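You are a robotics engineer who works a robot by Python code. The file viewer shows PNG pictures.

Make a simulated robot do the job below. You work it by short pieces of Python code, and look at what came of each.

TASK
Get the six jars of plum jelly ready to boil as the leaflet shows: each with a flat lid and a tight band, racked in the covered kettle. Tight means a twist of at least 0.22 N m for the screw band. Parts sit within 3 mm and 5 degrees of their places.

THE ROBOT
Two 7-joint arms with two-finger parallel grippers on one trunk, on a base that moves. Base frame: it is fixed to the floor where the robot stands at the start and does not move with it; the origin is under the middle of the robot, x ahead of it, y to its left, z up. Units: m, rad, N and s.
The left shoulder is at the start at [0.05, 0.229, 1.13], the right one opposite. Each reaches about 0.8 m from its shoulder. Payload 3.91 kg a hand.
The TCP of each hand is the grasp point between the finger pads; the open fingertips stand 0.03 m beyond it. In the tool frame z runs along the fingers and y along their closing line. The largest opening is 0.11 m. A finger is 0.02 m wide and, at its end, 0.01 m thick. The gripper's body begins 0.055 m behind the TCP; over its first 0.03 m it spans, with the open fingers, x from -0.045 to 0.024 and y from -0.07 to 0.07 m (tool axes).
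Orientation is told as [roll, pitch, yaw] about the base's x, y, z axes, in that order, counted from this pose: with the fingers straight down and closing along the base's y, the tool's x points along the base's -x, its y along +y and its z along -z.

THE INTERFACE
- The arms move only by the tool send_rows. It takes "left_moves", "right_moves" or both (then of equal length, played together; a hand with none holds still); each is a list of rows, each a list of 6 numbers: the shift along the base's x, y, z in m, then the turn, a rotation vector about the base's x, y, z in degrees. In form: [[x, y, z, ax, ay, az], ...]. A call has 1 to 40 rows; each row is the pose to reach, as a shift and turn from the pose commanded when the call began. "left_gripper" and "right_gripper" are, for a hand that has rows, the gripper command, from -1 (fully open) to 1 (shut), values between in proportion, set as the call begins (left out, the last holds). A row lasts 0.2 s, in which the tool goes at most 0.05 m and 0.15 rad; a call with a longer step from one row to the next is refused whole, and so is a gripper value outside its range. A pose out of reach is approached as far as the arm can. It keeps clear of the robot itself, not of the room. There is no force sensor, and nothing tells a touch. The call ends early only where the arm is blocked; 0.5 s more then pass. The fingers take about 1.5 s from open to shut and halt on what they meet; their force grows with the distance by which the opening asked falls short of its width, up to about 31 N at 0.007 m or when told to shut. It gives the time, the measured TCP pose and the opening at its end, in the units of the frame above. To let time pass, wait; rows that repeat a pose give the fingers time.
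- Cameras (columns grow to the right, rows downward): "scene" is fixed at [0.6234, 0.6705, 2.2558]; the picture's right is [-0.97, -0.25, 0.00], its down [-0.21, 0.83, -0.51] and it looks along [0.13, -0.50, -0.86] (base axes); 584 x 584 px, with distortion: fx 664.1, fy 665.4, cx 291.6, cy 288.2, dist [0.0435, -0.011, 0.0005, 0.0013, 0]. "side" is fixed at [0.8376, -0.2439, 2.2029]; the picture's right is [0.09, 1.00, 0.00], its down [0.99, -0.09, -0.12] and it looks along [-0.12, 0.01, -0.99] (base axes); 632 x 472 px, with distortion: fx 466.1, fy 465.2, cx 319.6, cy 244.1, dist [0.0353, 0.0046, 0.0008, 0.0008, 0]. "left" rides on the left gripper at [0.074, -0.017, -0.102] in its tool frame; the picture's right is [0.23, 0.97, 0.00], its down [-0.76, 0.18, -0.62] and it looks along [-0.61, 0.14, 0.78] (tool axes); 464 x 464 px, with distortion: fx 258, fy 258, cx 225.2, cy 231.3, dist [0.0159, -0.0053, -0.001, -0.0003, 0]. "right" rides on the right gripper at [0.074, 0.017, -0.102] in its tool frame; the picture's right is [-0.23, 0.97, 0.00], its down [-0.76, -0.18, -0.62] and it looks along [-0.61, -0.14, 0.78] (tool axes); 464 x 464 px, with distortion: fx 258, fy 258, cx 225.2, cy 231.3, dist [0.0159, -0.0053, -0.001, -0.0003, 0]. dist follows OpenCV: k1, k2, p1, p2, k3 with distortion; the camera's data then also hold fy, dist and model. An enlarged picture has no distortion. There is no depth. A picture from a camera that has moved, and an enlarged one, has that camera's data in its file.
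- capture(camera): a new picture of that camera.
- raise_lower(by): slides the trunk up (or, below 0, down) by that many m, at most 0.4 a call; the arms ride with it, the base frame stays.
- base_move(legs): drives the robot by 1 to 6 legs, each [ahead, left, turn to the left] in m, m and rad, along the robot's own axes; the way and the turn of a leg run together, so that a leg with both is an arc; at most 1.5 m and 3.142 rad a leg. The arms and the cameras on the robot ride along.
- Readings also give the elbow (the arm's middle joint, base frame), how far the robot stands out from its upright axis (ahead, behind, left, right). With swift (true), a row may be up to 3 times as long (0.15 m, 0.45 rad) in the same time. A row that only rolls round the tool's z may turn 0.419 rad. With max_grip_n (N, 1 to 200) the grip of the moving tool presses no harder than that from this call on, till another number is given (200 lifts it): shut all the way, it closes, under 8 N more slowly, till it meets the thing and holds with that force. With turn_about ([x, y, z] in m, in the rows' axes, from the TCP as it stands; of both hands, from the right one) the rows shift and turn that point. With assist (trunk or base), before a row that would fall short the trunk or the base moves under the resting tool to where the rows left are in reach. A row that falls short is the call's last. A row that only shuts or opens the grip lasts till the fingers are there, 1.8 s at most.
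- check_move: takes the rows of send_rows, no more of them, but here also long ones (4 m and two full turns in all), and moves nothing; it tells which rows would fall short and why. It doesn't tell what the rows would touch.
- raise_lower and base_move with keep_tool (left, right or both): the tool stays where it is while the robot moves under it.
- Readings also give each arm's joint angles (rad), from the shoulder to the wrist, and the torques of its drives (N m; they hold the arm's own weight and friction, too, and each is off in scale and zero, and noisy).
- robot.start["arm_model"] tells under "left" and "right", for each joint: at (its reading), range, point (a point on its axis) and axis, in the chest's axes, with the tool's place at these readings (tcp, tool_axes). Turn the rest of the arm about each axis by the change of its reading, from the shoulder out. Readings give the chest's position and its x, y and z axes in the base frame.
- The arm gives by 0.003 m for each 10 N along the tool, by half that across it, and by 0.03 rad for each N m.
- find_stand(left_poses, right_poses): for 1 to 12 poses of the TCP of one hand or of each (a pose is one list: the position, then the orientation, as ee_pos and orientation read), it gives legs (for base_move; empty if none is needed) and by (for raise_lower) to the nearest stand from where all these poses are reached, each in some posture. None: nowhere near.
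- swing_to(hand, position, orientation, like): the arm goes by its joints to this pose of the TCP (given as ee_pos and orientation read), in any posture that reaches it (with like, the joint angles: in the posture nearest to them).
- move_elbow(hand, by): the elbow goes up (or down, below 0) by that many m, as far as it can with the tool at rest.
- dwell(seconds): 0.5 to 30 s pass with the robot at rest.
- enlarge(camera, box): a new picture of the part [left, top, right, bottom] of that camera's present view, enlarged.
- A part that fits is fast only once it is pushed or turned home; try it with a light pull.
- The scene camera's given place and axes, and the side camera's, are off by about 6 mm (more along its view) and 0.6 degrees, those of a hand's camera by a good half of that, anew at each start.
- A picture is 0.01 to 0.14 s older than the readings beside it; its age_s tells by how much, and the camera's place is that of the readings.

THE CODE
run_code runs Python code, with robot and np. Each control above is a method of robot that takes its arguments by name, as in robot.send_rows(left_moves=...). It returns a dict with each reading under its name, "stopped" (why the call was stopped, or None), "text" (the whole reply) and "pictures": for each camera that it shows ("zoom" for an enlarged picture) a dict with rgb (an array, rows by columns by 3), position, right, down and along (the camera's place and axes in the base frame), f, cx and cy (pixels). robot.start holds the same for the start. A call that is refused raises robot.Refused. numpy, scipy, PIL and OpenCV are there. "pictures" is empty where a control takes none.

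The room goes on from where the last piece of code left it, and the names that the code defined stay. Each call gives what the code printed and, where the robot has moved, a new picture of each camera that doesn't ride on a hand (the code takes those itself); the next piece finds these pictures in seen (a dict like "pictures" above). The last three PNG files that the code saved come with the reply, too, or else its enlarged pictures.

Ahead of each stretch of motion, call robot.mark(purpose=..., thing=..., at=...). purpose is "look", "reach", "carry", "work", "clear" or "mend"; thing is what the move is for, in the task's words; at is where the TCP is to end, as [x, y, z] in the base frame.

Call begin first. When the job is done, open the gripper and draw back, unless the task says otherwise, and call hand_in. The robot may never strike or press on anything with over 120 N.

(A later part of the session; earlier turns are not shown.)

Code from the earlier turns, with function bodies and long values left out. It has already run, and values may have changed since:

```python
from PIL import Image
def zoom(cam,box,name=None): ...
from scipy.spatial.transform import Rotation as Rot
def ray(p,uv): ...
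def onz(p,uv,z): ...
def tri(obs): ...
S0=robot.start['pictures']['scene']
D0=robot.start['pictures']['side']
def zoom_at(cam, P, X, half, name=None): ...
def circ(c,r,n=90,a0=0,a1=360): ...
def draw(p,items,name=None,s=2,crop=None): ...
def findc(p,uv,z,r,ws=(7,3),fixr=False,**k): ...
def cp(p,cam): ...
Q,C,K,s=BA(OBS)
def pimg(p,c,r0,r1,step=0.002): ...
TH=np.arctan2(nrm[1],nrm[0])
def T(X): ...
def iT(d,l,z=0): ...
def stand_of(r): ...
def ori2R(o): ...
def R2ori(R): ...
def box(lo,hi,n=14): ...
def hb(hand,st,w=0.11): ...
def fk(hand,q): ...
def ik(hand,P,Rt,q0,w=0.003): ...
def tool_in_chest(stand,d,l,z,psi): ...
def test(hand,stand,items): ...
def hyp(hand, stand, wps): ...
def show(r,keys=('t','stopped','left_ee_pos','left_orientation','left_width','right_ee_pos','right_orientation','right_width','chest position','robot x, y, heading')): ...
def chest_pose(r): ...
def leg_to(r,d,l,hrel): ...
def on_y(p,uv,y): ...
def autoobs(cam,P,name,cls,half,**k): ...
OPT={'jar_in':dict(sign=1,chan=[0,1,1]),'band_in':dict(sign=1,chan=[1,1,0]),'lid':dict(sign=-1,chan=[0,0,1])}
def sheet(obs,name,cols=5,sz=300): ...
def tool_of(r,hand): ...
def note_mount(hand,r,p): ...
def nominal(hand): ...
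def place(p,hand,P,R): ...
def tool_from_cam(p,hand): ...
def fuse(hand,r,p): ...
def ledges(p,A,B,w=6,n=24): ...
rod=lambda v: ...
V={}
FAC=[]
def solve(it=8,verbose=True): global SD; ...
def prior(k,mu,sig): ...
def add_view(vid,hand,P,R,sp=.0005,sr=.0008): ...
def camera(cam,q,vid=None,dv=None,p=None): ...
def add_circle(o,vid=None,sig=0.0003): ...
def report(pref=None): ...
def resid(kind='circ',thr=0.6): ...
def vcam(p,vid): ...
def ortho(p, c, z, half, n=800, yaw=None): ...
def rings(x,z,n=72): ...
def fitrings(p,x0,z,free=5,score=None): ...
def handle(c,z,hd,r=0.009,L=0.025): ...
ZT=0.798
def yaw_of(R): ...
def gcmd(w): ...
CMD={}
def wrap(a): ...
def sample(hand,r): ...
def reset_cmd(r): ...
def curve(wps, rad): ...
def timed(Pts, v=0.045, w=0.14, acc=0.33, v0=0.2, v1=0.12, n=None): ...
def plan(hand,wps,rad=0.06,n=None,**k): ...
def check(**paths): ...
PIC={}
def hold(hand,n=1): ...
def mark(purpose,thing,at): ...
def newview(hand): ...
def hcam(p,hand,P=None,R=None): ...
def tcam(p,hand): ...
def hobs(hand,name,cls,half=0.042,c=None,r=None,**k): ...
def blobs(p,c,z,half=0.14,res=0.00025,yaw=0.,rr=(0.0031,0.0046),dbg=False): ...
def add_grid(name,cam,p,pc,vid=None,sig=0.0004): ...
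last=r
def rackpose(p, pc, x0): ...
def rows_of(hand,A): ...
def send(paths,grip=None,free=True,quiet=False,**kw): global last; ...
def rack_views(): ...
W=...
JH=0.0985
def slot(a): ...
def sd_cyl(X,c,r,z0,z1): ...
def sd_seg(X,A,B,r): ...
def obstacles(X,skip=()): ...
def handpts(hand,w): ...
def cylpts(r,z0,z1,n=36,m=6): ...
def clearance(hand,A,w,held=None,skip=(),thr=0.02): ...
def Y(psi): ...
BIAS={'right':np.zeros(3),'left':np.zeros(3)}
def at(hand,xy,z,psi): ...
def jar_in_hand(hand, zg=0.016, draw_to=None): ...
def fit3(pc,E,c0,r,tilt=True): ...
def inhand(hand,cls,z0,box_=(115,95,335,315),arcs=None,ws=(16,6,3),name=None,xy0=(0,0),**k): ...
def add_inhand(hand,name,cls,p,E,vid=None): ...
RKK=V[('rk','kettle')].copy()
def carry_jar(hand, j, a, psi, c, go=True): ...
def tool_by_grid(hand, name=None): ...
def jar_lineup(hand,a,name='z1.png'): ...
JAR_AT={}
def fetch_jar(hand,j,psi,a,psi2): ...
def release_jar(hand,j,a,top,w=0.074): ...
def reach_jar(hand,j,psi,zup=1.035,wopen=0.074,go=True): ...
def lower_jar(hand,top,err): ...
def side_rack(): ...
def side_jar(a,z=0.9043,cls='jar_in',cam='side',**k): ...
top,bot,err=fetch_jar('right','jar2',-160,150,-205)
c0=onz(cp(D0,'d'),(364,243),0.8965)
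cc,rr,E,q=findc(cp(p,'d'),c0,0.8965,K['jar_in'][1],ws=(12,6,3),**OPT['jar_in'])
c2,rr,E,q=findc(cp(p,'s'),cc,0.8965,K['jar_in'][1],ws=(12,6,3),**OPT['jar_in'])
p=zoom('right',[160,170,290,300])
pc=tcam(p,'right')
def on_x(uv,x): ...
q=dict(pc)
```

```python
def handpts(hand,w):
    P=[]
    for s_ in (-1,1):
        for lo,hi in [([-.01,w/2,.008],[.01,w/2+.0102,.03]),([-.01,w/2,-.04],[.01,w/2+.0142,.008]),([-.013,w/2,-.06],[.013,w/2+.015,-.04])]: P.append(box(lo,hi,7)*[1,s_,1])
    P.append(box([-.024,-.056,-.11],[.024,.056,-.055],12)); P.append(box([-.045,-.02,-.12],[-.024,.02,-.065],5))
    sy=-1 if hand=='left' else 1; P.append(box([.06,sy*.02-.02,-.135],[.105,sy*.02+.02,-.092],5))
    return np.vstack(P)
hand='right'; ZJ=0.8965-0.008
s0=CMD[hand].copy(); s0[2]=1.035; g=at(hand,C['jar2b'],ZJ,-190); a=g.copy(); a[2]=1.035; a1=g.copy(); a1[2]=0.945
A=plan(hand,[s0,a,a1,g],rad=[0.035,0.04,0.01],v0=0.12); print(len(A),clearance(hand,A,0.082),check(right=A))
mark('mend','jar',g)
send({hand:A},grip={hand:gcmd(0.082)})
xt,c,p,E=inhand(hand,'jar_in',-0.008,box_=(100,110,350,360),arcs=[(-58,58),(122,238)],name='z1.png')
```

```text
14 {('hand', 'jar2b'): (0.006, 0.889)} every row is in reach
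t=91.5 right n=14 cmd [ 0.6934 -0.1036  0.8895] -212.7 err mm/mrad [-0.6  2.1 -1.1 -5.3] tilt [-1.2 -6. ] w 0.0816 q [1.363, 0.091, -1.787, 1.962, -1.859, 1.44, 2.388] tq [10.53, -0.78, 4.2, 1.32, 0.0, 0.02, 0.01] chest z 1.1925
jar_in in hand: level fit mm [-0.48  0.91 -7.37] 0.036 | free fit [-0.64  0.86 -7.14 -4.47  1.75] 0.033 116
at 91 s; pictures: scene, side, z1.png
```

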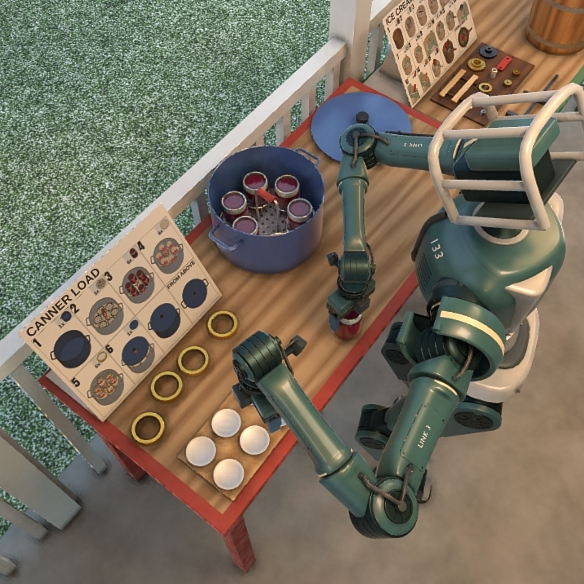

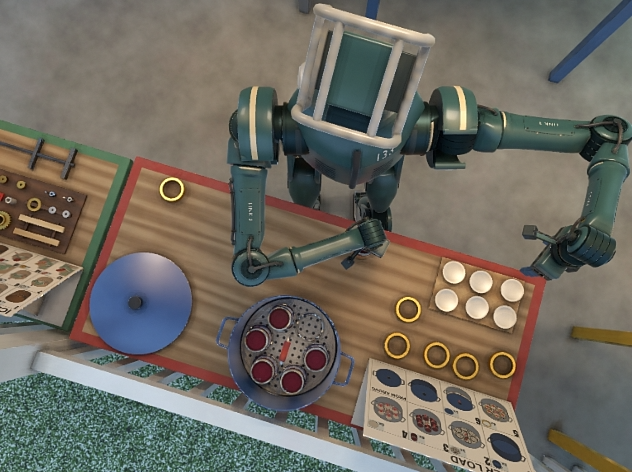

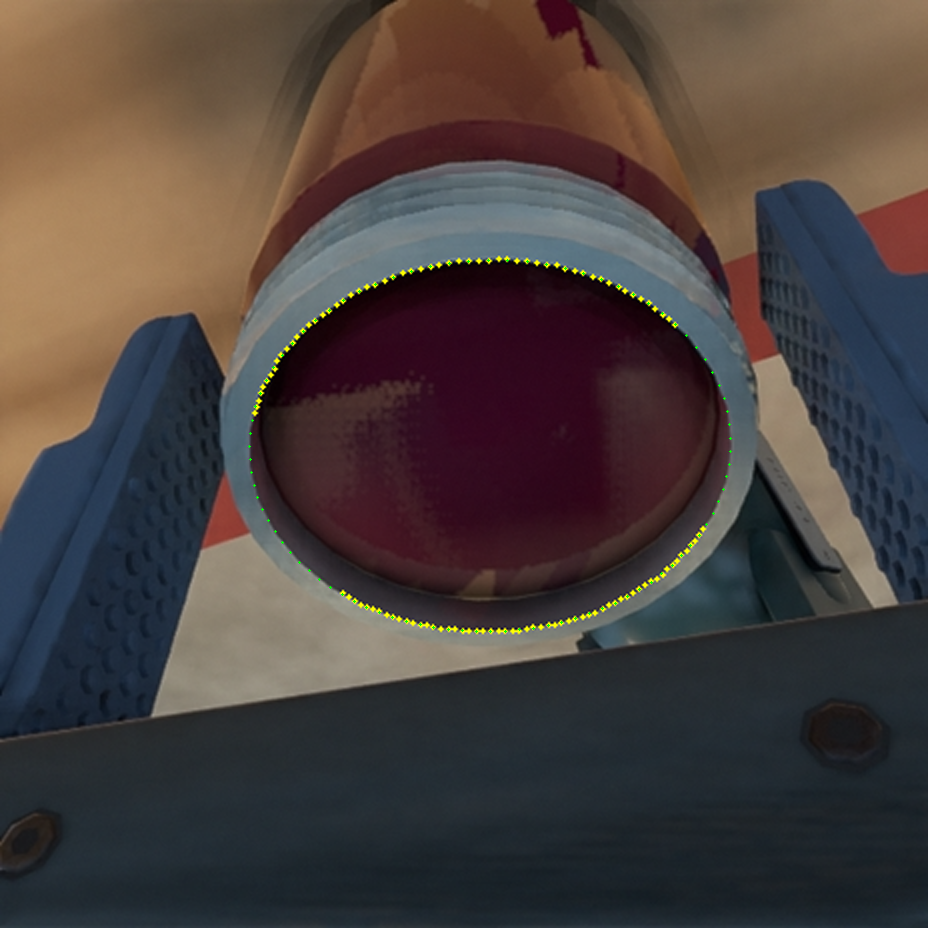

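```python
BX=(100,110,350,360)
mark('mend','jar',CMD[hand]+[0,0,0.012,0])
r=send({hand:hold(hand,2)},grip={hand:1},free=False)
xt,c,p,E=inhand(hand,'jar_in',c[2],box_=BX,ws=(12,3))
r=send({hand:plan(hand,[CMD[hand]+[0,0,0.012,0]],v=0.008)},free=False)
xt,c,p,E=inhand(hand,'jar_in',c[2],box_=BX,ws=(16,6,3))
for a in (210,270): side_jar(a)
```

```text
t=92.4 right n=2 cmd [ 0.6934 -0.1036  0.8895] -212.7 err mm/mrad [-1.   1.2 -0.4  5.2] tilt [-1.7 -4.1] w 0.0671 q [1.363, 0.091, -1.789, 1.96, -1.857, 1.438, 2.379] tq [10.87, -1.18, 4.27, 1.58, -0.06, 0.01, 0.0] chest z 1.1925
jar_in in hand: level fit mm [-0.52 -0.15 -7.66] 0.036 | free fit [-0.71 -0.2  -7.37 -5.39  0.14] 0.03 116
t=93.4 right n=4 cmd [ 0.6934 -0.1036  0.9015] -212.7 err mm/mrad [ 0.8 -0.4 -1.4  5.1] tilt [-0.3 -5. ] w 0.0671 q [1.382, 0.094, -1.765, 1.974, -1.833, 1.457, 2.381] tq [11.72, -0.86, 4.96, 1.7, 0.09, 0.09, 0.06] chest z 1.1925
jar_in in hand: level fit mm [-0.52 -0.16 -7.66] 0.036 | free fit [-0.72 -0.21 -7.37 -5.49  0.16] 0.029 116
210 side jar_in [ 0.8771 -0.3601  0.9043] 0.0283 120 [1.     0.0001] off ring mm [ 0.46 -0.2 ]
270 side jar_in [ 0.9294 -0.4284  0.9043] 0.0283 120 [1. 0.] off ring mm [1.47 0.7 ]
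at 93 s; pictures: scene, side, 287_zoom.png, 288_zoom.png, 289_zoom.png
```

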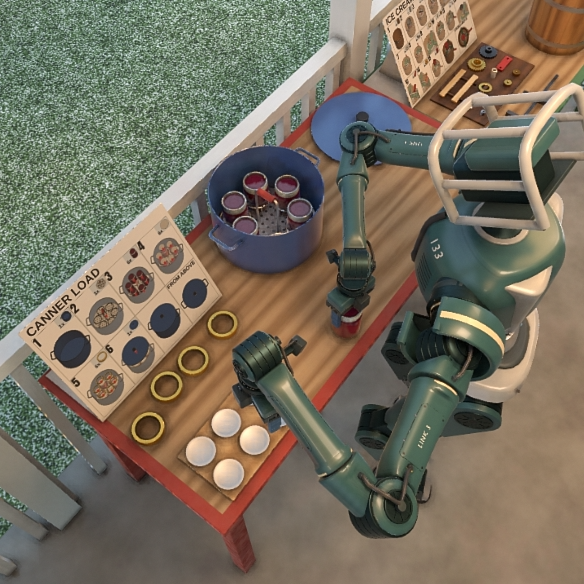

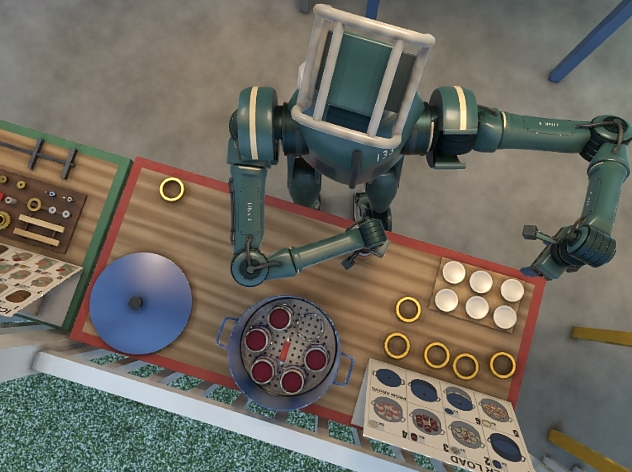

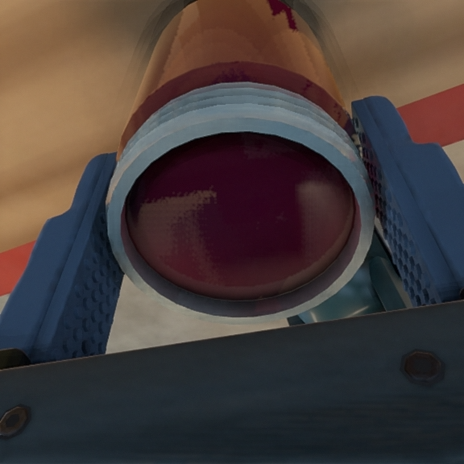

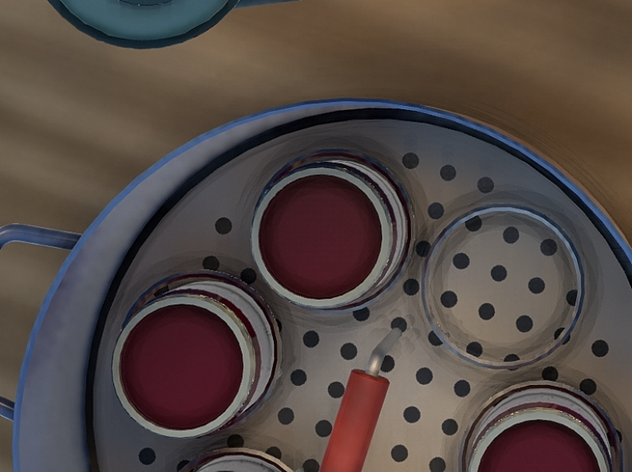

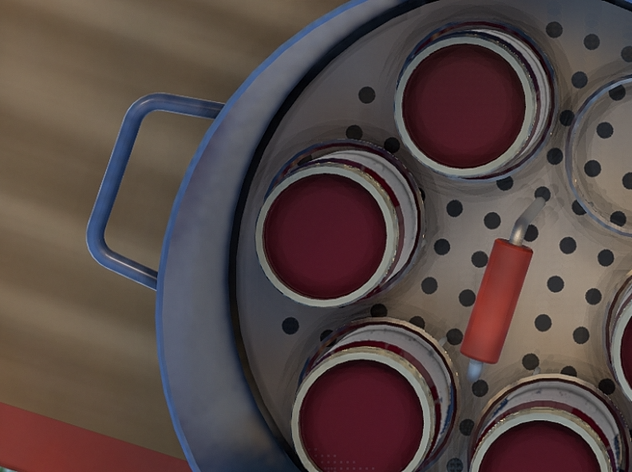

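```python
BIAS['right']=np.array([0.0,-0.002,-0.0012])
A,e=carry_jar('right','jar2b',150,-211,c)
e2=e.copy(); e2[2]=0.9043+c[2]; print('at the bottom',clearance('right',np.vstack([A,e2]),0.075,skip=('jar2b',)))
def jar_lineup(hand,a,name='z1.png',z0=0.015,box_=(115,95,335,315)):
    xt,c,p,E=inhand(hand,'jar_in',z0,ws=(10,3),box_=box_); P,R,pc,G=tool_by_grid(hand)
    n=np.array([xt[3],xt[4],1.]); top=P+R@xt[:3]; bot=top+JH*(R@n); err=bot[:2]-slot(a)
    print('jar top',top,'bottom',bot,'off its ring mm',np.round(err*1000,2),'top off',np.round((top[:2]-slot(a))*1000,2),'bias',np.round((P-CMD[hand][:3])*1000,2))
    draw(pc,[G,circ(np.r_[slot(a),0.836],0.0376),circ(bot,0.034)],name)
    return top,bot,err
mark('carry','jar',e); send({hand:A})
top,bot,err=jar_lineup('right',150,z0=c[2],box_=BX)
```

```text
17 {('hand', 'jar0'): (0.0147, 0.941), ('hand', 'jar5'): (0.0158, 0.941), ('held', 'table'): (0.0127, 0.901), ('held', 'kettle'): (0.0154, 1.073), ('held', 'jar0'): (0.0184, 0.941), ('held', 'jar5'): (0.0197, 0.961)} every row is in reach
at the bottom {('hand', 'jar0'): (0.0084, 0.897), ('hand', 'jar5'): (0.0093, 0.908), ('hand', 'kettle'): (0.0097, 0.897)}
t=97.2 right n=17 cmd [ 0.9111 -0.2794  0.9405] -233.7 err mm/mrad [ 0.9 -1.7 -1.8  1.2] tilt [ 1.8 -0.9] w 0.0671 q [1.419, 0.468, -1.562, 1.478, -1.698, 1.496, 1.848] tq [16.08, -0.17, 5.36, 0.93, 0.06, 0.07, 0.09] chest z 1.1967
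jar_in in hand: level fit mm [-0.5  -0.15 -7.66] 0.034 | free fit [-0.66 -0.19 -7.41 -4.57 -0.78] 0.029 116
grid: holes 6 corr mm/mrad [-0.71 -1.35 -0.13 -0.24  0.24  0.06] rms 0.62
jar top [ 0.9111 -0.2818  0.946 ] bottom [ 0.9109 -0.2813  0.8475] off its ring mm [ 0.   -0.33] top off [ 0.14 -0.89] bias [ 0.2  -3.01 -1.92]
at 97 s; pictures: scene, side, z1.png
```

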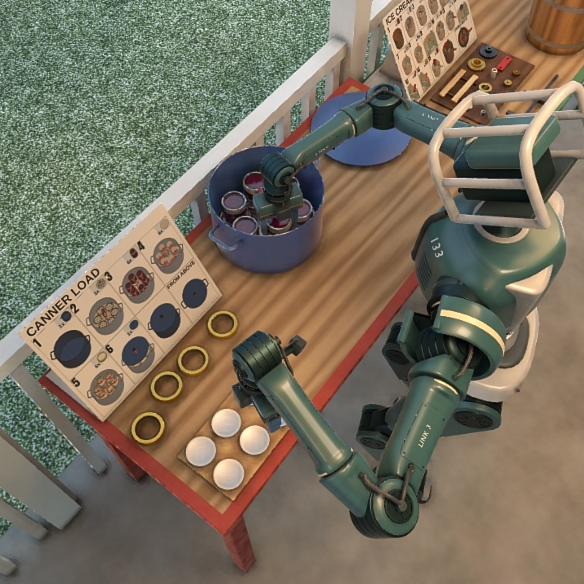

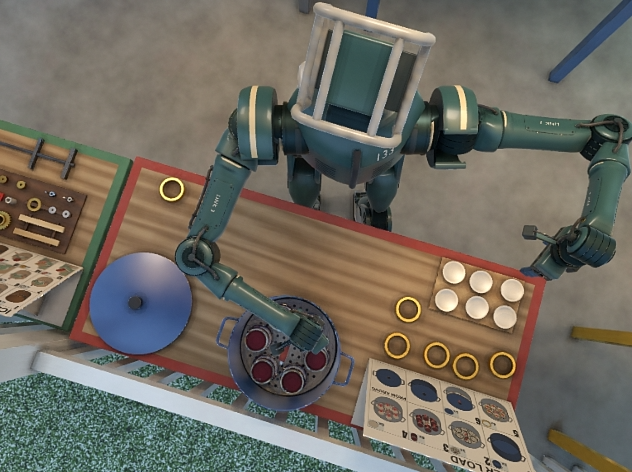

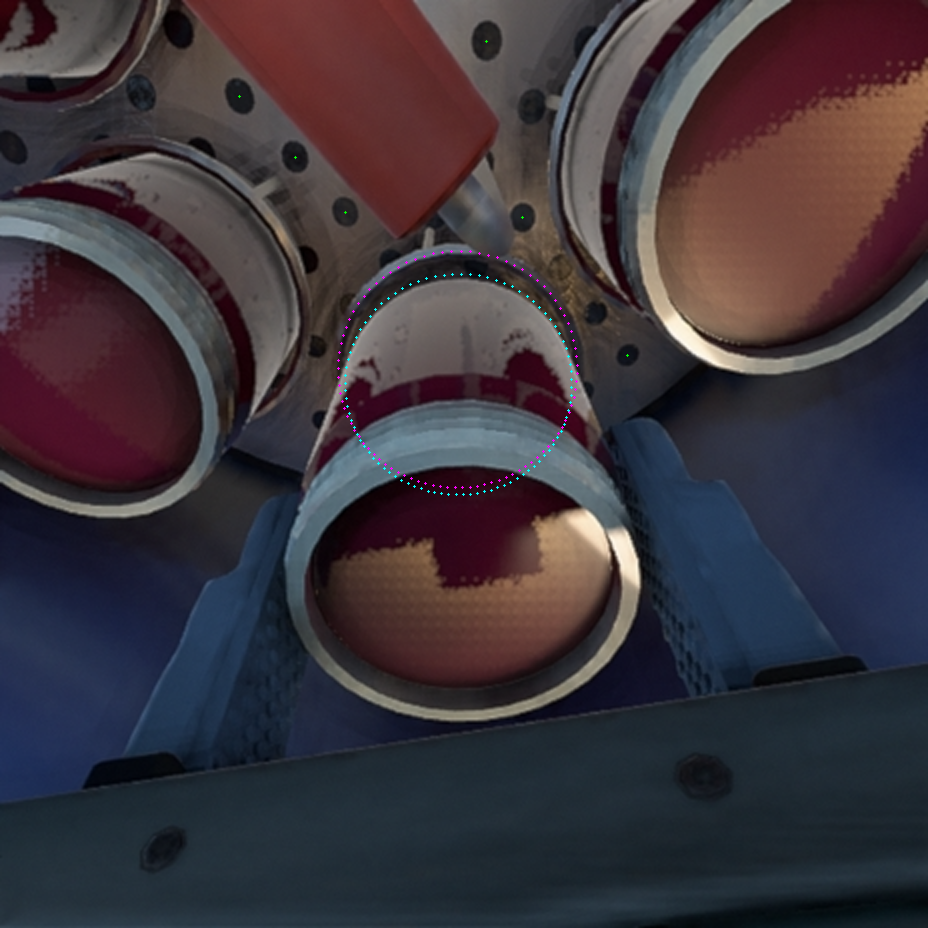

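```python
r=lower_jar('right',top,np.array([0.0,-0.0003]))
top,bot,err=jar_lineup('right',150,z0=c[2],box_=BX)
```

```text
t=98.9 right n=7 cmd [ 0.9111 -0.2791  0.8972] -233.7 err mm/mrad [-0.1 -0.8 -0.3  1.2] tilt [ 2. -1.] w 0.0671 q [1.351, 0.45, -1.593, 1.438, -1.751, 1.426, 1.838] tq [15.79, -0.11, 4.99, 0.71, -0.04, -0.09, -0.05] chest z 1.1967
jar_in in hand: level fit mm [-0.48 -0.14 -7.68] 0.035 | free fit [-0.66 -0.18 -7.42 -4.83 -0.54] 0.033 116
grid: holes 2 corr mm/mrad [-0.17 -1.62  0.25 -0.21  0.06  0.13] rms 0.85
jar top [ 0.9106 -0.2809  0.9046] bottom [ 0.9105 -0.2803  0.8061] off its ring mm [-0.46  0.63] top off [-0.31  0.04] bias [-0.25 -2.37 -0.01]
at 99 s; pictures: scene, side, z1.png
```

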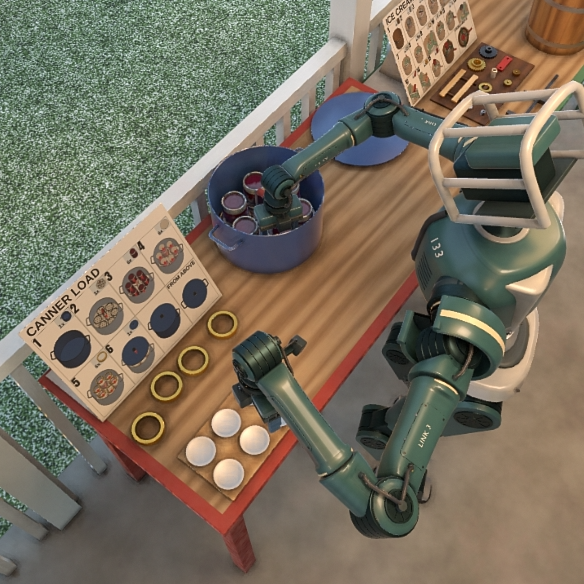

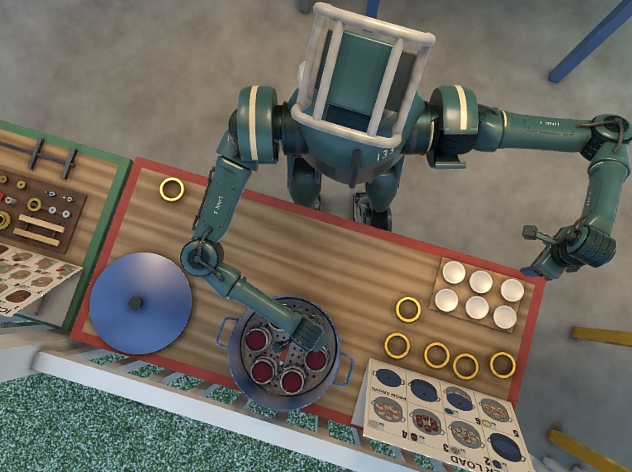

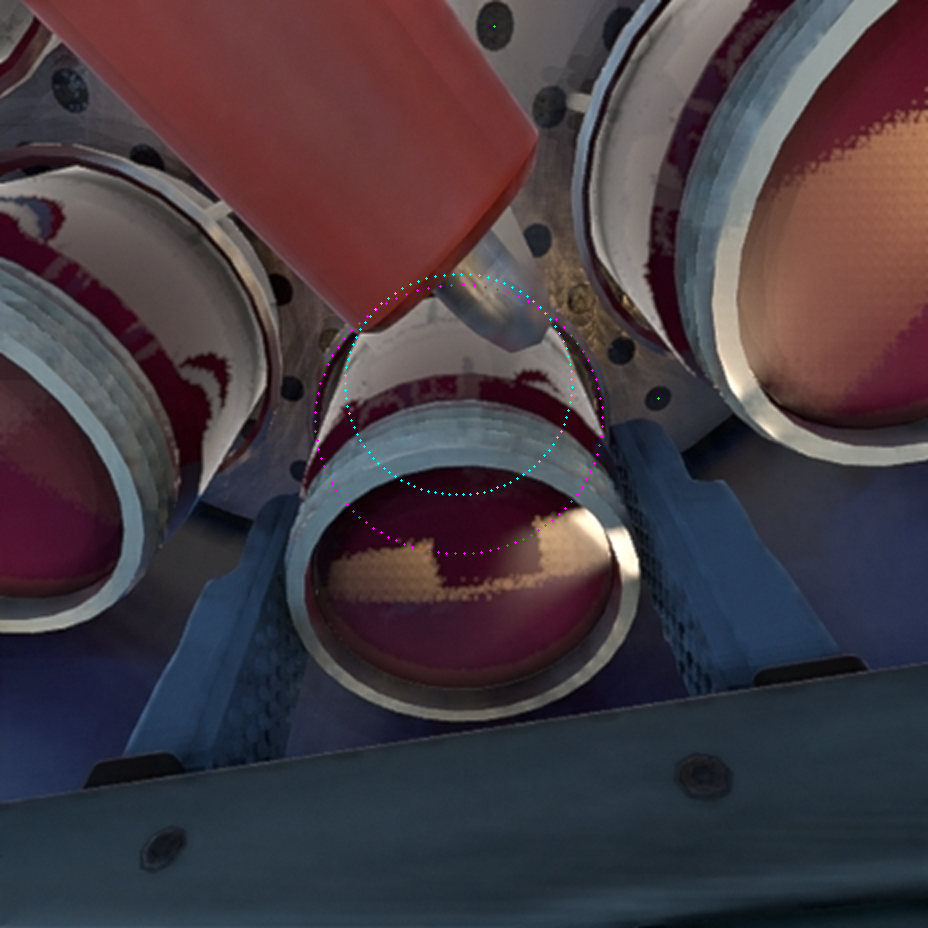

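```python
release_jar('right','jar2b',150,top,0.076)
Pc,hc=chest_pose(last); ex=np.array([np.cos(hc),np.sin(hc),0]); ey=np.array([-np.sin(hc),np.cos(hc),0])
s1=CMD['right'].copy(); s1[2]=0.97; s0=s1.copy(); s0[2]=1.05
pk=np.r_[Pc[:2]+0.34*ex[:2]-0.38*ey[:2],1.07,Y(-110)]
A=plan('right',[s1,s0,pk],rad=[0.01,0.05],v0=0.12); print(len(A),clearance('right',A,0.076),check(right=A))
mark('clear','jar',pk); send({'right':A})
for a in (330,30,90,150,210,270):
    cc,p,E=side_jar(a); W['jars'][JAR_AT[a]][:2]=cc[:2]
side_rack()
TC={n:T(C[n]) for n in C}; SL={a:T(slot(a)) for a in JAR_AT}; print(SL)
Pc,hc=chest_pose(last)
def hyp(hand,stand,wps):
    out=[]
    for d,l,z,psi in wps:
        P,_=tool_in_chest(stand,d,l,z,psi); out.append(np.r_[Pc+P[0]*ex+P[1]*ey+[0,0,P[2]],hc+np.radians(psi-stand[2])])
    A=curve([CMD[hand]]+out,0.01); A=A[np.linspace(0,len(A)-1,38).astype(int)[1:]]
    return robot.check_move(**{hand+'_moves':rows_of(hand,A)})['text'][:150]
stL=(-0.178,0.585,-17,1.16)
for n in ['lid0','lid1','lid2','lid3','lid4','lid5']:
    print(n,hyp('left',stL,[(*TC[n],1.0,135),(*TC[n],0.846,135),(*TC[n],1.02,135),(*SL[330],1.02,135),(*SL[330],0.93,135)]))
for n in ['band0','band1','band2','band3','band4']:
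    print(n,hyp('left',stL,[(*TC[n],1.0,200),(*TC[n],0.83,200),(*TC[n],1.02,200),(*SL[30],1.02,260),(*SL[30],0.92,260)]))
```

```text
19 {('hand', 'kettle'): (0.0095, 0.903), ('hand', 'jar0'): (0.0082, 0.897), ('hand', 'jar5'): (0.0093, 0.897), ('hand', 'jar2b'): (0.0026, 0.906)} every row is in reach
t=103.8 right n=19 cmd [ 0.7164 -0.5369  1.07  ] -132.7 err mm/mrad [-0.1 -0.5 -0.4  1.5] tilt [ 3.4 -0.1] w 0.0763 q [1.553, 1.506, -1.325, 2.115, -1.449, 1.765, -0.305] tq [6.59, -0.2, 4.19, -0.56, -0.04, -0.08, 0.07] chest z 1.195
330 side jar_in [ 1.0138 -0.419   0.9043] 0.0283 120 [1. 0.] off ring mm [0.37 0.33]
30 side jar_in [ 1.0487 -0.3411  0.9043] 0.0283 120 [1.     0.0001] off ring mm [ 0.97 -0.78]
90 side jar_in [ 0.997  -0.2713  0.9043] 0.0283 120 [1.     0.0001] off ring mm [ 0.57 -0.16]
150 side jar_in [ 0.9109 -0.2804  0.9043] 0.0283 120 [1.     0.0001] off ring mm [0.02 0.53]
210 side jar_in [ 0.8771 -0.3601  0.9043] 0.0283 120 [1. 0.] off ring mm [ 0.46 -0.2 ]
270 side jar_in [ 0.9294 -0.4284  0.9043] 0.0283 120 [1. 0.] off ring mm [1.47 0.71]
rack moved mm/mrad [ 0.01  0.02 -0.16] 26
{330: array([0.4889, 0.5746]), 30: array([0.49  , 0.6607]), 90: array([0.416 , 0.7047]), 270: array([0.4138, 0.5325]), 210: array([0.3398, 0.5765]), 150: array([0.3409, 0.6626])}
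lid0 every row is in reach
lid1 every row is in reach
lid2 every row is in reach
lid3 every row is in reach
lid4 every row is in reach
lid5 every row is in reach
band0 every row is in reach
band1 every row is in reach
band2 every row is in reach
band3 every row is in reach
band4 every row is in reach
at 104 s; pictures: scene, side, 311_zoom.png, 312_zoom.png, 313_zoom.png
```

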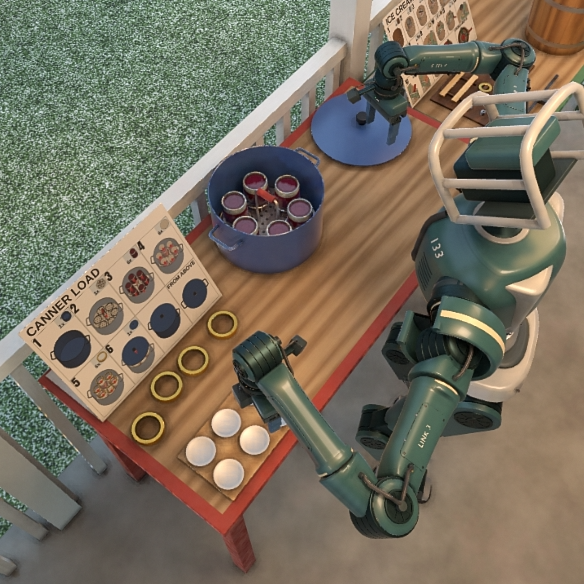

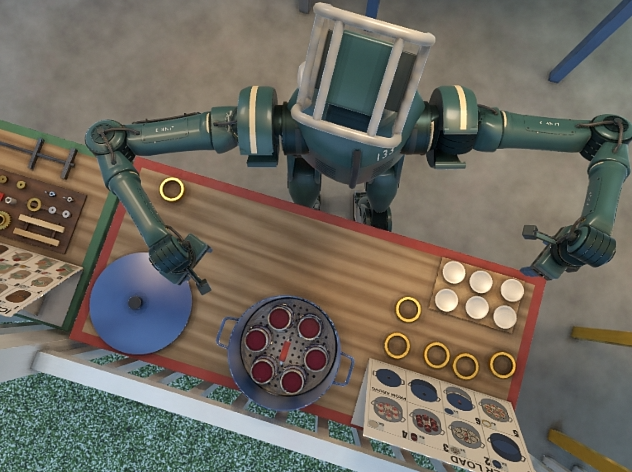

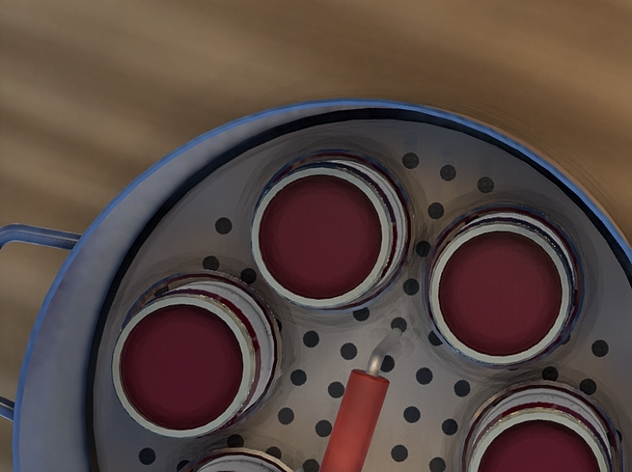

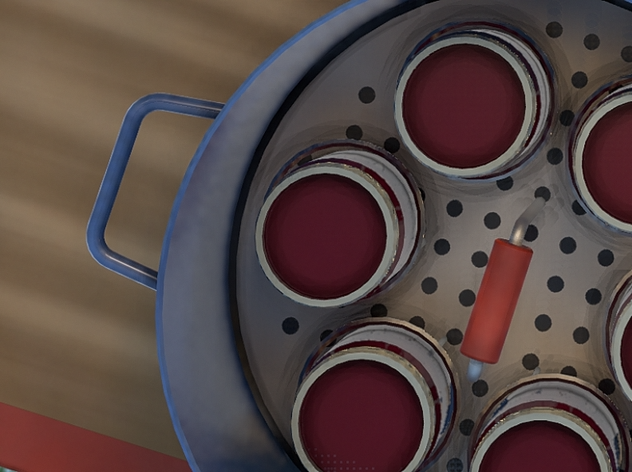

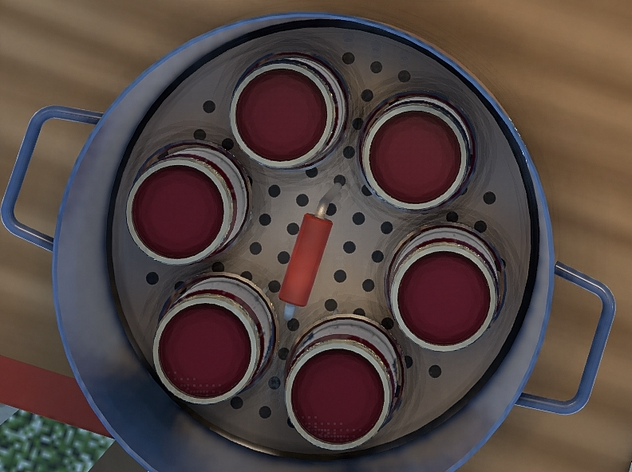

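```python
leg=leg_to(last,-0.178,0.58,-17); print(leg)
mark('reach','flat lid',np.r_[C['lid0'],0.85])
r=robot.base_move(legs=[leg]); last=r; show(r); P,h=chest_pose(r); print(T(P),np.degrees(h-TH))
reset_cmd(r); print(CMD)
for hand in ('left','right'):
    PIC[hand]=sample(hand,r); P,R,p=PIC[hand]; print(hand,Rot.from_matrix(R@ori2R([0,0,yaw_of(R)]).T).as_rotvec())
Image.fromarray(np.hstack([PIC['left'][2]['rgb'],PIC['right'][2]['rgb']])).resize((1392,696),Image.BICUBIC).save('z1.png')
```

```text
[-0.0027481780878894743, -0.03741587697419166, -0.5922834480401412]
{'t': 105.9, 'stopped': None, 'left_ee_pos': [0.925, -0.046, 1.1478], 'left_orientation': [-0.005, 0.0, 0.172], 'left_width': 0.0759, 'right_ee_pos': [0.4181, -0.6664, 1.0705], 'right_orientation': [-0.001, 0.0, -2.914], 'right_width': 0.0763, 'chest position': [0.4007, -0.1559, 1.1955], 'robot x, y, heading': [0.3997, -0.1583, -0.694]}
[-0.1781  0.5808] -17.214966342959528
{'left': array([ 0.9249, -0.0467,  1.1477,  0.1722]), 'right': array([ 0.4173, -0.6663,  1.0699, -2.9137])}
left [-0.0045 -0.0005  0.    ]
right [ 0.0012 -0.0001  0.    ]
at 106 s; pictures: scene, side, z1.png
```

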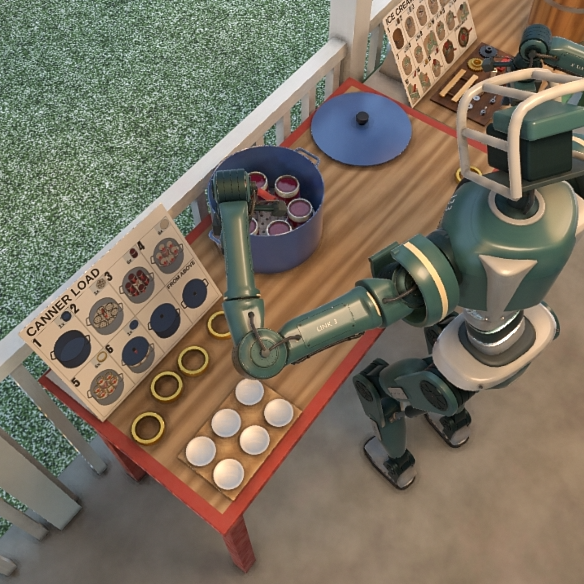

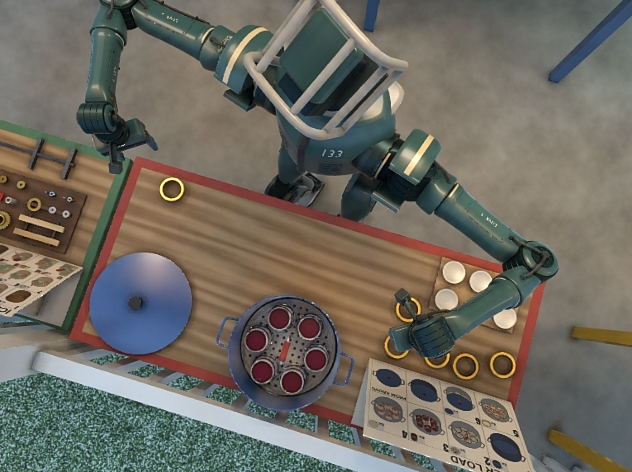

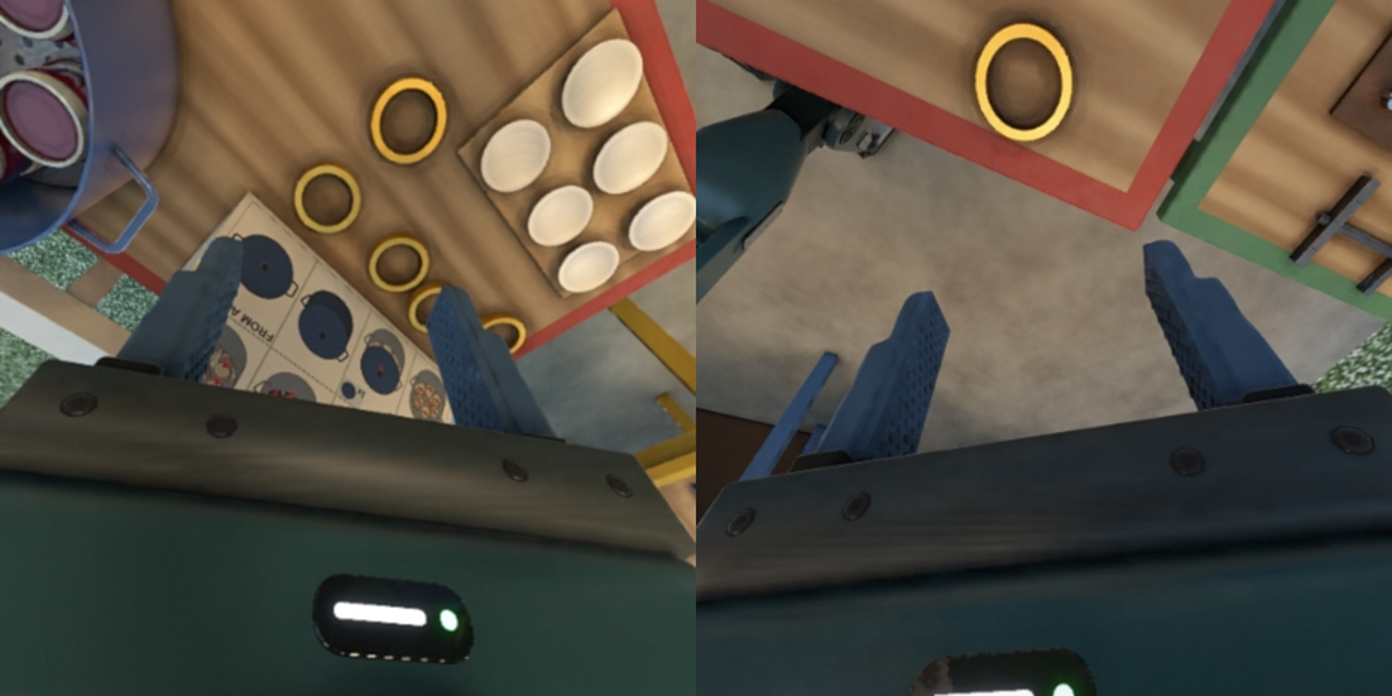

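```python
TILT={'left':np.array([-0.0037,-0.0008,0]),'right':np.zeros(3)}
hand='left'
vid=newview('left'); o_=[hobs('left',f'lid{i}','lid') for i in range(5)]+[hobs('left',f'band{i}','band_in') for i in (2,3,4)]
for o in o_: add_circle(o,vid)
vr=newview('right'); add_circle(hobs('right','band5','band_in'),vr)
K['jar_k']=np.array([0.9043,K['jar_in'][1]]); OPT['jar_k']=OPT['jar_in']
for a in JAR_AT:
    cc,p,E=side_jar(a); C[f'k{a}']=cc[:2].copy(); add_circle((f'k{a}','jar_k','d',p,E,cc,K['jar_in'][1]))
FAC.append((('prior','samer'),[('zr','jar_k'),('zr','jar_in')],lambda a,b:np.array([(a[1]-b[1])/0.00002])))
for a in (330,270):
    cc,p,E=side_jar(a,cam='scene'); add_circle((f'k{a}','jar_k','s',p,E,cc,K['jar_in'][1]))
solve(); report(['L','R','zr',('view',vid),('view',vr),'rk',('xy','kettle')]); resid()
def refresh():
    global RKK
    RKK=V[('rk','kettle')].copy()
    for a in JAR_AT: W['jars'][JAR_AT[a]][:2]=C[f'k{a}']
refresh()
```

```text
lid0 L d [ 0.47 -0.4 ] r 0.0329 120 [1.     0.0001]
lid1 L d [ 0.43 -0.32] r 0.0329 120 [1.     0.0001]
lid2 L d [ 0.43 -0.38] r 0.0329 120 [1.     0.0001]
lid3 L d [ 0.37 -0.44] r 0.0329 114 [1.     0.0001]
lid4 L d [ 0.39 -0.29] r 0.0329 111 [1.     0.0001]
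band2 L d [ 0.58 -0.2 ] r 0.0288 120 [1.     0.0001]
band3 L d [ 0.69 -0.21] r 0.0288 120 [1. 0.]
band4 L d [ 0.51 -0.38] r 0.0288 120 [1. 0.]
band5 R d [-0.78  0.45] r 0.0289 120 [1. 0.]
330 side jar_in [ 1.0138 -0.419   0.9043] 0.0283 120 [1. 0.] off ring mm [0.37 0.33]
30 side jar_in [ 1.0487 -0.3411  0.9043] 0.0283 120 [1.     0.0001] off ring mm [ 0.97 -0.78]
90 side jar_in [ 0.997  -0.2713  0.9043] 0.0283 120 [1.     0.0001] off ring mm [ 0.57 -0.16]
270 side jar_in [ 0.9293 -0.4283  0.9043] 0.0283 120 [1.     0.0001] off ring mm [1.45 0.76]
210 side jar_in [ 0.8771 -0.3601  0.9043] 0.0283 120 [1. 0.] off ring mm [ 0.46 -0.2 ]
150 side jar_in [ 0.9109 -0.2804  0.9043] 0.0283 120 [1. 0.] off ring mm [0.02 0.53]
330 scene jar_in [ 1.0136 -0.4189  0.9043] 0.0283 81 [0.9643 0.0002] off ring mm [0.14 0.34]
270 scene jar_in [ 0.9292 -0.4283  0.9043] 0.0283 120 [1. 0.] off ring mm [1.32 0.75]
cost 186.4 iters 3
L [-0.0012  0.0014 -0.0004  0.0001  0.0004 -0.003 ] sd [0.1308 0.2285 0.405  0.6698 0.7104 0.5304]
R [-0.002  -0.0025  0.0063 -0.0054  0.0003  0.0026] sd [0.1329 0.2325 0.3827 0.8103 0.7468 0.575 ]
('zr', 'lid') [0.8236 0.033 ] sd [0.4839 0.0228]
('zr', 'jar_in') [0.8969 0.0283] sd [0.4521 0.0201]
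('zr', 'band_in') [0.8146 0.0288] sd [0.4818 0.0221]
('xy', 'kettle') [ 0.9615 -0.3491] sd [0.2679 0.2922]
('zr', 'kettle') [0.9684 0.1456] sd [0.5668 0.1223]
('zr', 'rack') [0.8002 0.1374] sd [0.8719 0.1901]
('zr', 'cover') [0.8101 0.1488] sd [0.8939 0.1976]
('rk', 'table') [ 0.6234 -0.4725  0.8032 -0.3953] sd [0.1875 0.2141 0.4866 0.5499]
('rk', 'kettle') [ 0.9621 -0.3499  0.8071 -0.4097] sd [0.2462 0.2409 0.521  0.6766]
('view', 'L10') [-0.0003  0.0004 -0.0002  0.0004  0.0004 -0.0006] sd [0.2936 0.2621 0.2779 0.6161 0.6418 0.4977]
('view', 'R11') [ 0.     -0.0002 -0.0003 -0.0001 -0.     -0.    ] sd [0.3495 0.3481 0.432  0.7641 0.7653 0.799 ]
('zr', 'jar_k') [0.9048 0.0283] sd [0.5017 0.023 ]
('circ', 'kettle', 's', None) 0.69
('circ', 'rack', 's', None) 0.76
('circ', 'rack', 'd', None) 0.68
('circ', 'k330', 's', None) 0.8
at 106 s; pictures: 346_zoom.png, 347_zoom.png, 348_zoom.png
```

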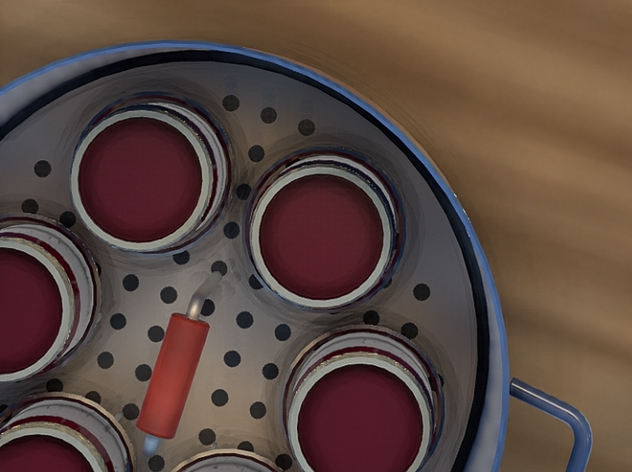

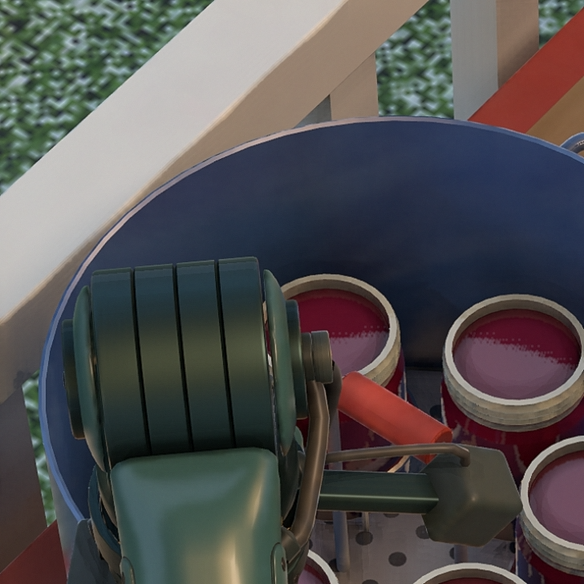

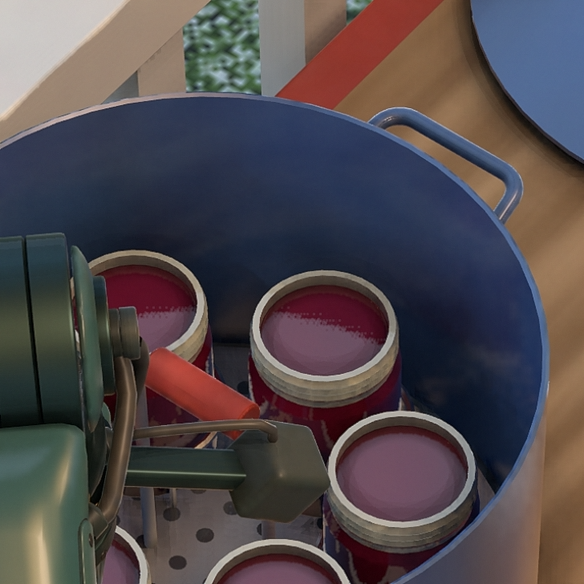

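```python
hand='left'; BIAS['left']=np.array([-0.0003,0.0004,0.0]); ZT=0.7986; JH=0.0983
ZL=K['lid'][0]+0.0252
def reach_part(hand,n,z,psi,w,zup=1.03,from_kettle=True,swift=False):
    g=at(hand,C[n],z,psi); a1=g+[0,0,0.03,0]; a=g.copy(); a[2]=z+0.11; wps=[a,a1,g]; rad=[0.06,0.01]
    if from_kettle:
        s1=CMD[hand].copy(); s1[2]=0.965; s0=s1.copy(); s0[2]=zup
        d=(g-s0); L=np.linalg.norm(d[:2]); ss=np.arange(0,L,.002); far=np.linalg.norm(s0[:2]+ss[:,None]*d[:2]/L-C['kettle'],axis=1)>0.146+0.075
        m=s0+d*min(ss[far][0]/L,0.85); m[2]=zup
        wps=[s1,s0,m]+wps; rad=[0.01,0.03,0.05]+rad
    A=plan(hand,wps,rad=rad,v0=0.12,v1=0.08,w=0.145); ck=check(**{hand:A}); print(len(A),clearance(hand,A,w),ck); assert 'every row' in ck
    return A,g
A,g=reach_part(hand,'lid0',ZL,45,0.076,from_kettle=False)
mark('reach','flat lid',g); send({hand:A})
LB=(115,90,335,310)
xt,c,p,E=inhand(hand,'lid',0.025,box_=LB,name='z1.png')
```

```text
12 {('hand', 'lid0'): (0.0049, 0.853), ('hand', 'lid1'): (0.0189, 0.853), ('hand', 'lid2'): (0.0199, 0.849)} every row is in reach
t=108.7 left n=12 cmd [0.8742 0.1231 0.8488] 22.3 err mm/mrad [-0.2 -0.2 -1.8  2.2] tilt [-0.5  5. ] w 0.0759 q [1.819, 2.138, -2.253, 2.028, -1.911, 1.218, -2.058] tq [-1.06, -2.62, 5.5, 2.06, 0.0, -0.03, 0.16] chest z 1.1983
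lid in hand: level fit mm [-1.16  0.73 23.85] 0.051 | free fit [ -1.41   0.79  24.44 -11.02   1.39] 0.045 116
at 109 s; pictures: scene, side, z1.png
```

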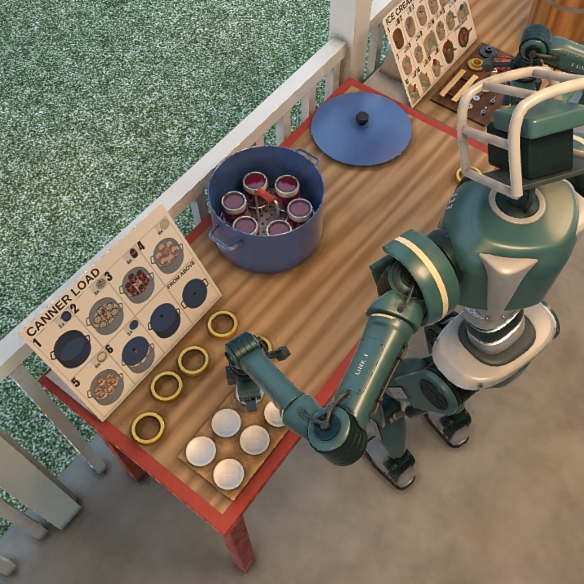

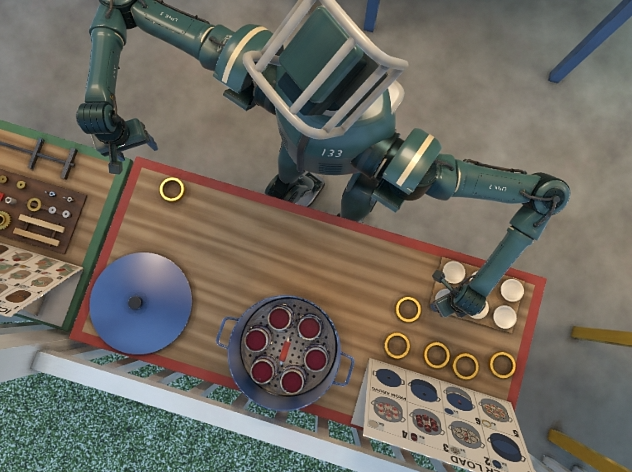

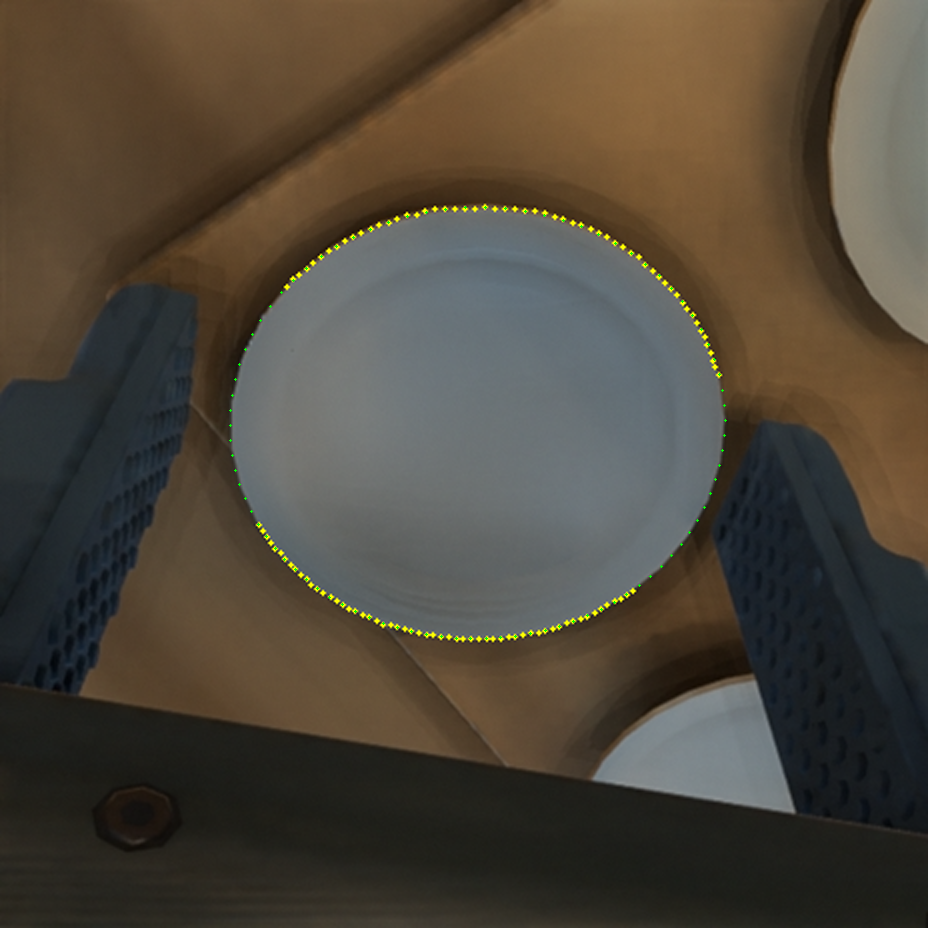

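```python
add_inhand(hand,'lid0','lid',p,E)
mark('reach','flat lid',CMD[hand])
r=send({hand:hold(hand)},grip={hand:1},free=False,max_grip_n=12)
xt,c,p,E=inhand(hand,'lid',c[2],box_=LB,name='z1.png',ws=(14,6,3))
```

```text
t=110.0 left n=1 cmd [0.8742 0.1231 0.8488] 22.3 err mm/mrad [-0.7 -0.5  0.1  2. ] tilt [-0.6  5.3] w 0.0647 q [1.815, 2.138, -2.248, 2.03, -1.909, 1.22, -2.058] tq [-1.39, -1.74, 5.59, 2.39, 0.0, -0.02, 0.14] chest z 1.1983
lid in hand: level fit mm [-1.16  0.04 24.78] 0.058 | free fit [ -1.39   0.08  25.34 -10.55   2.4 ] 0.052 116
at 110 s; pictures: scene, side, z1.png
```

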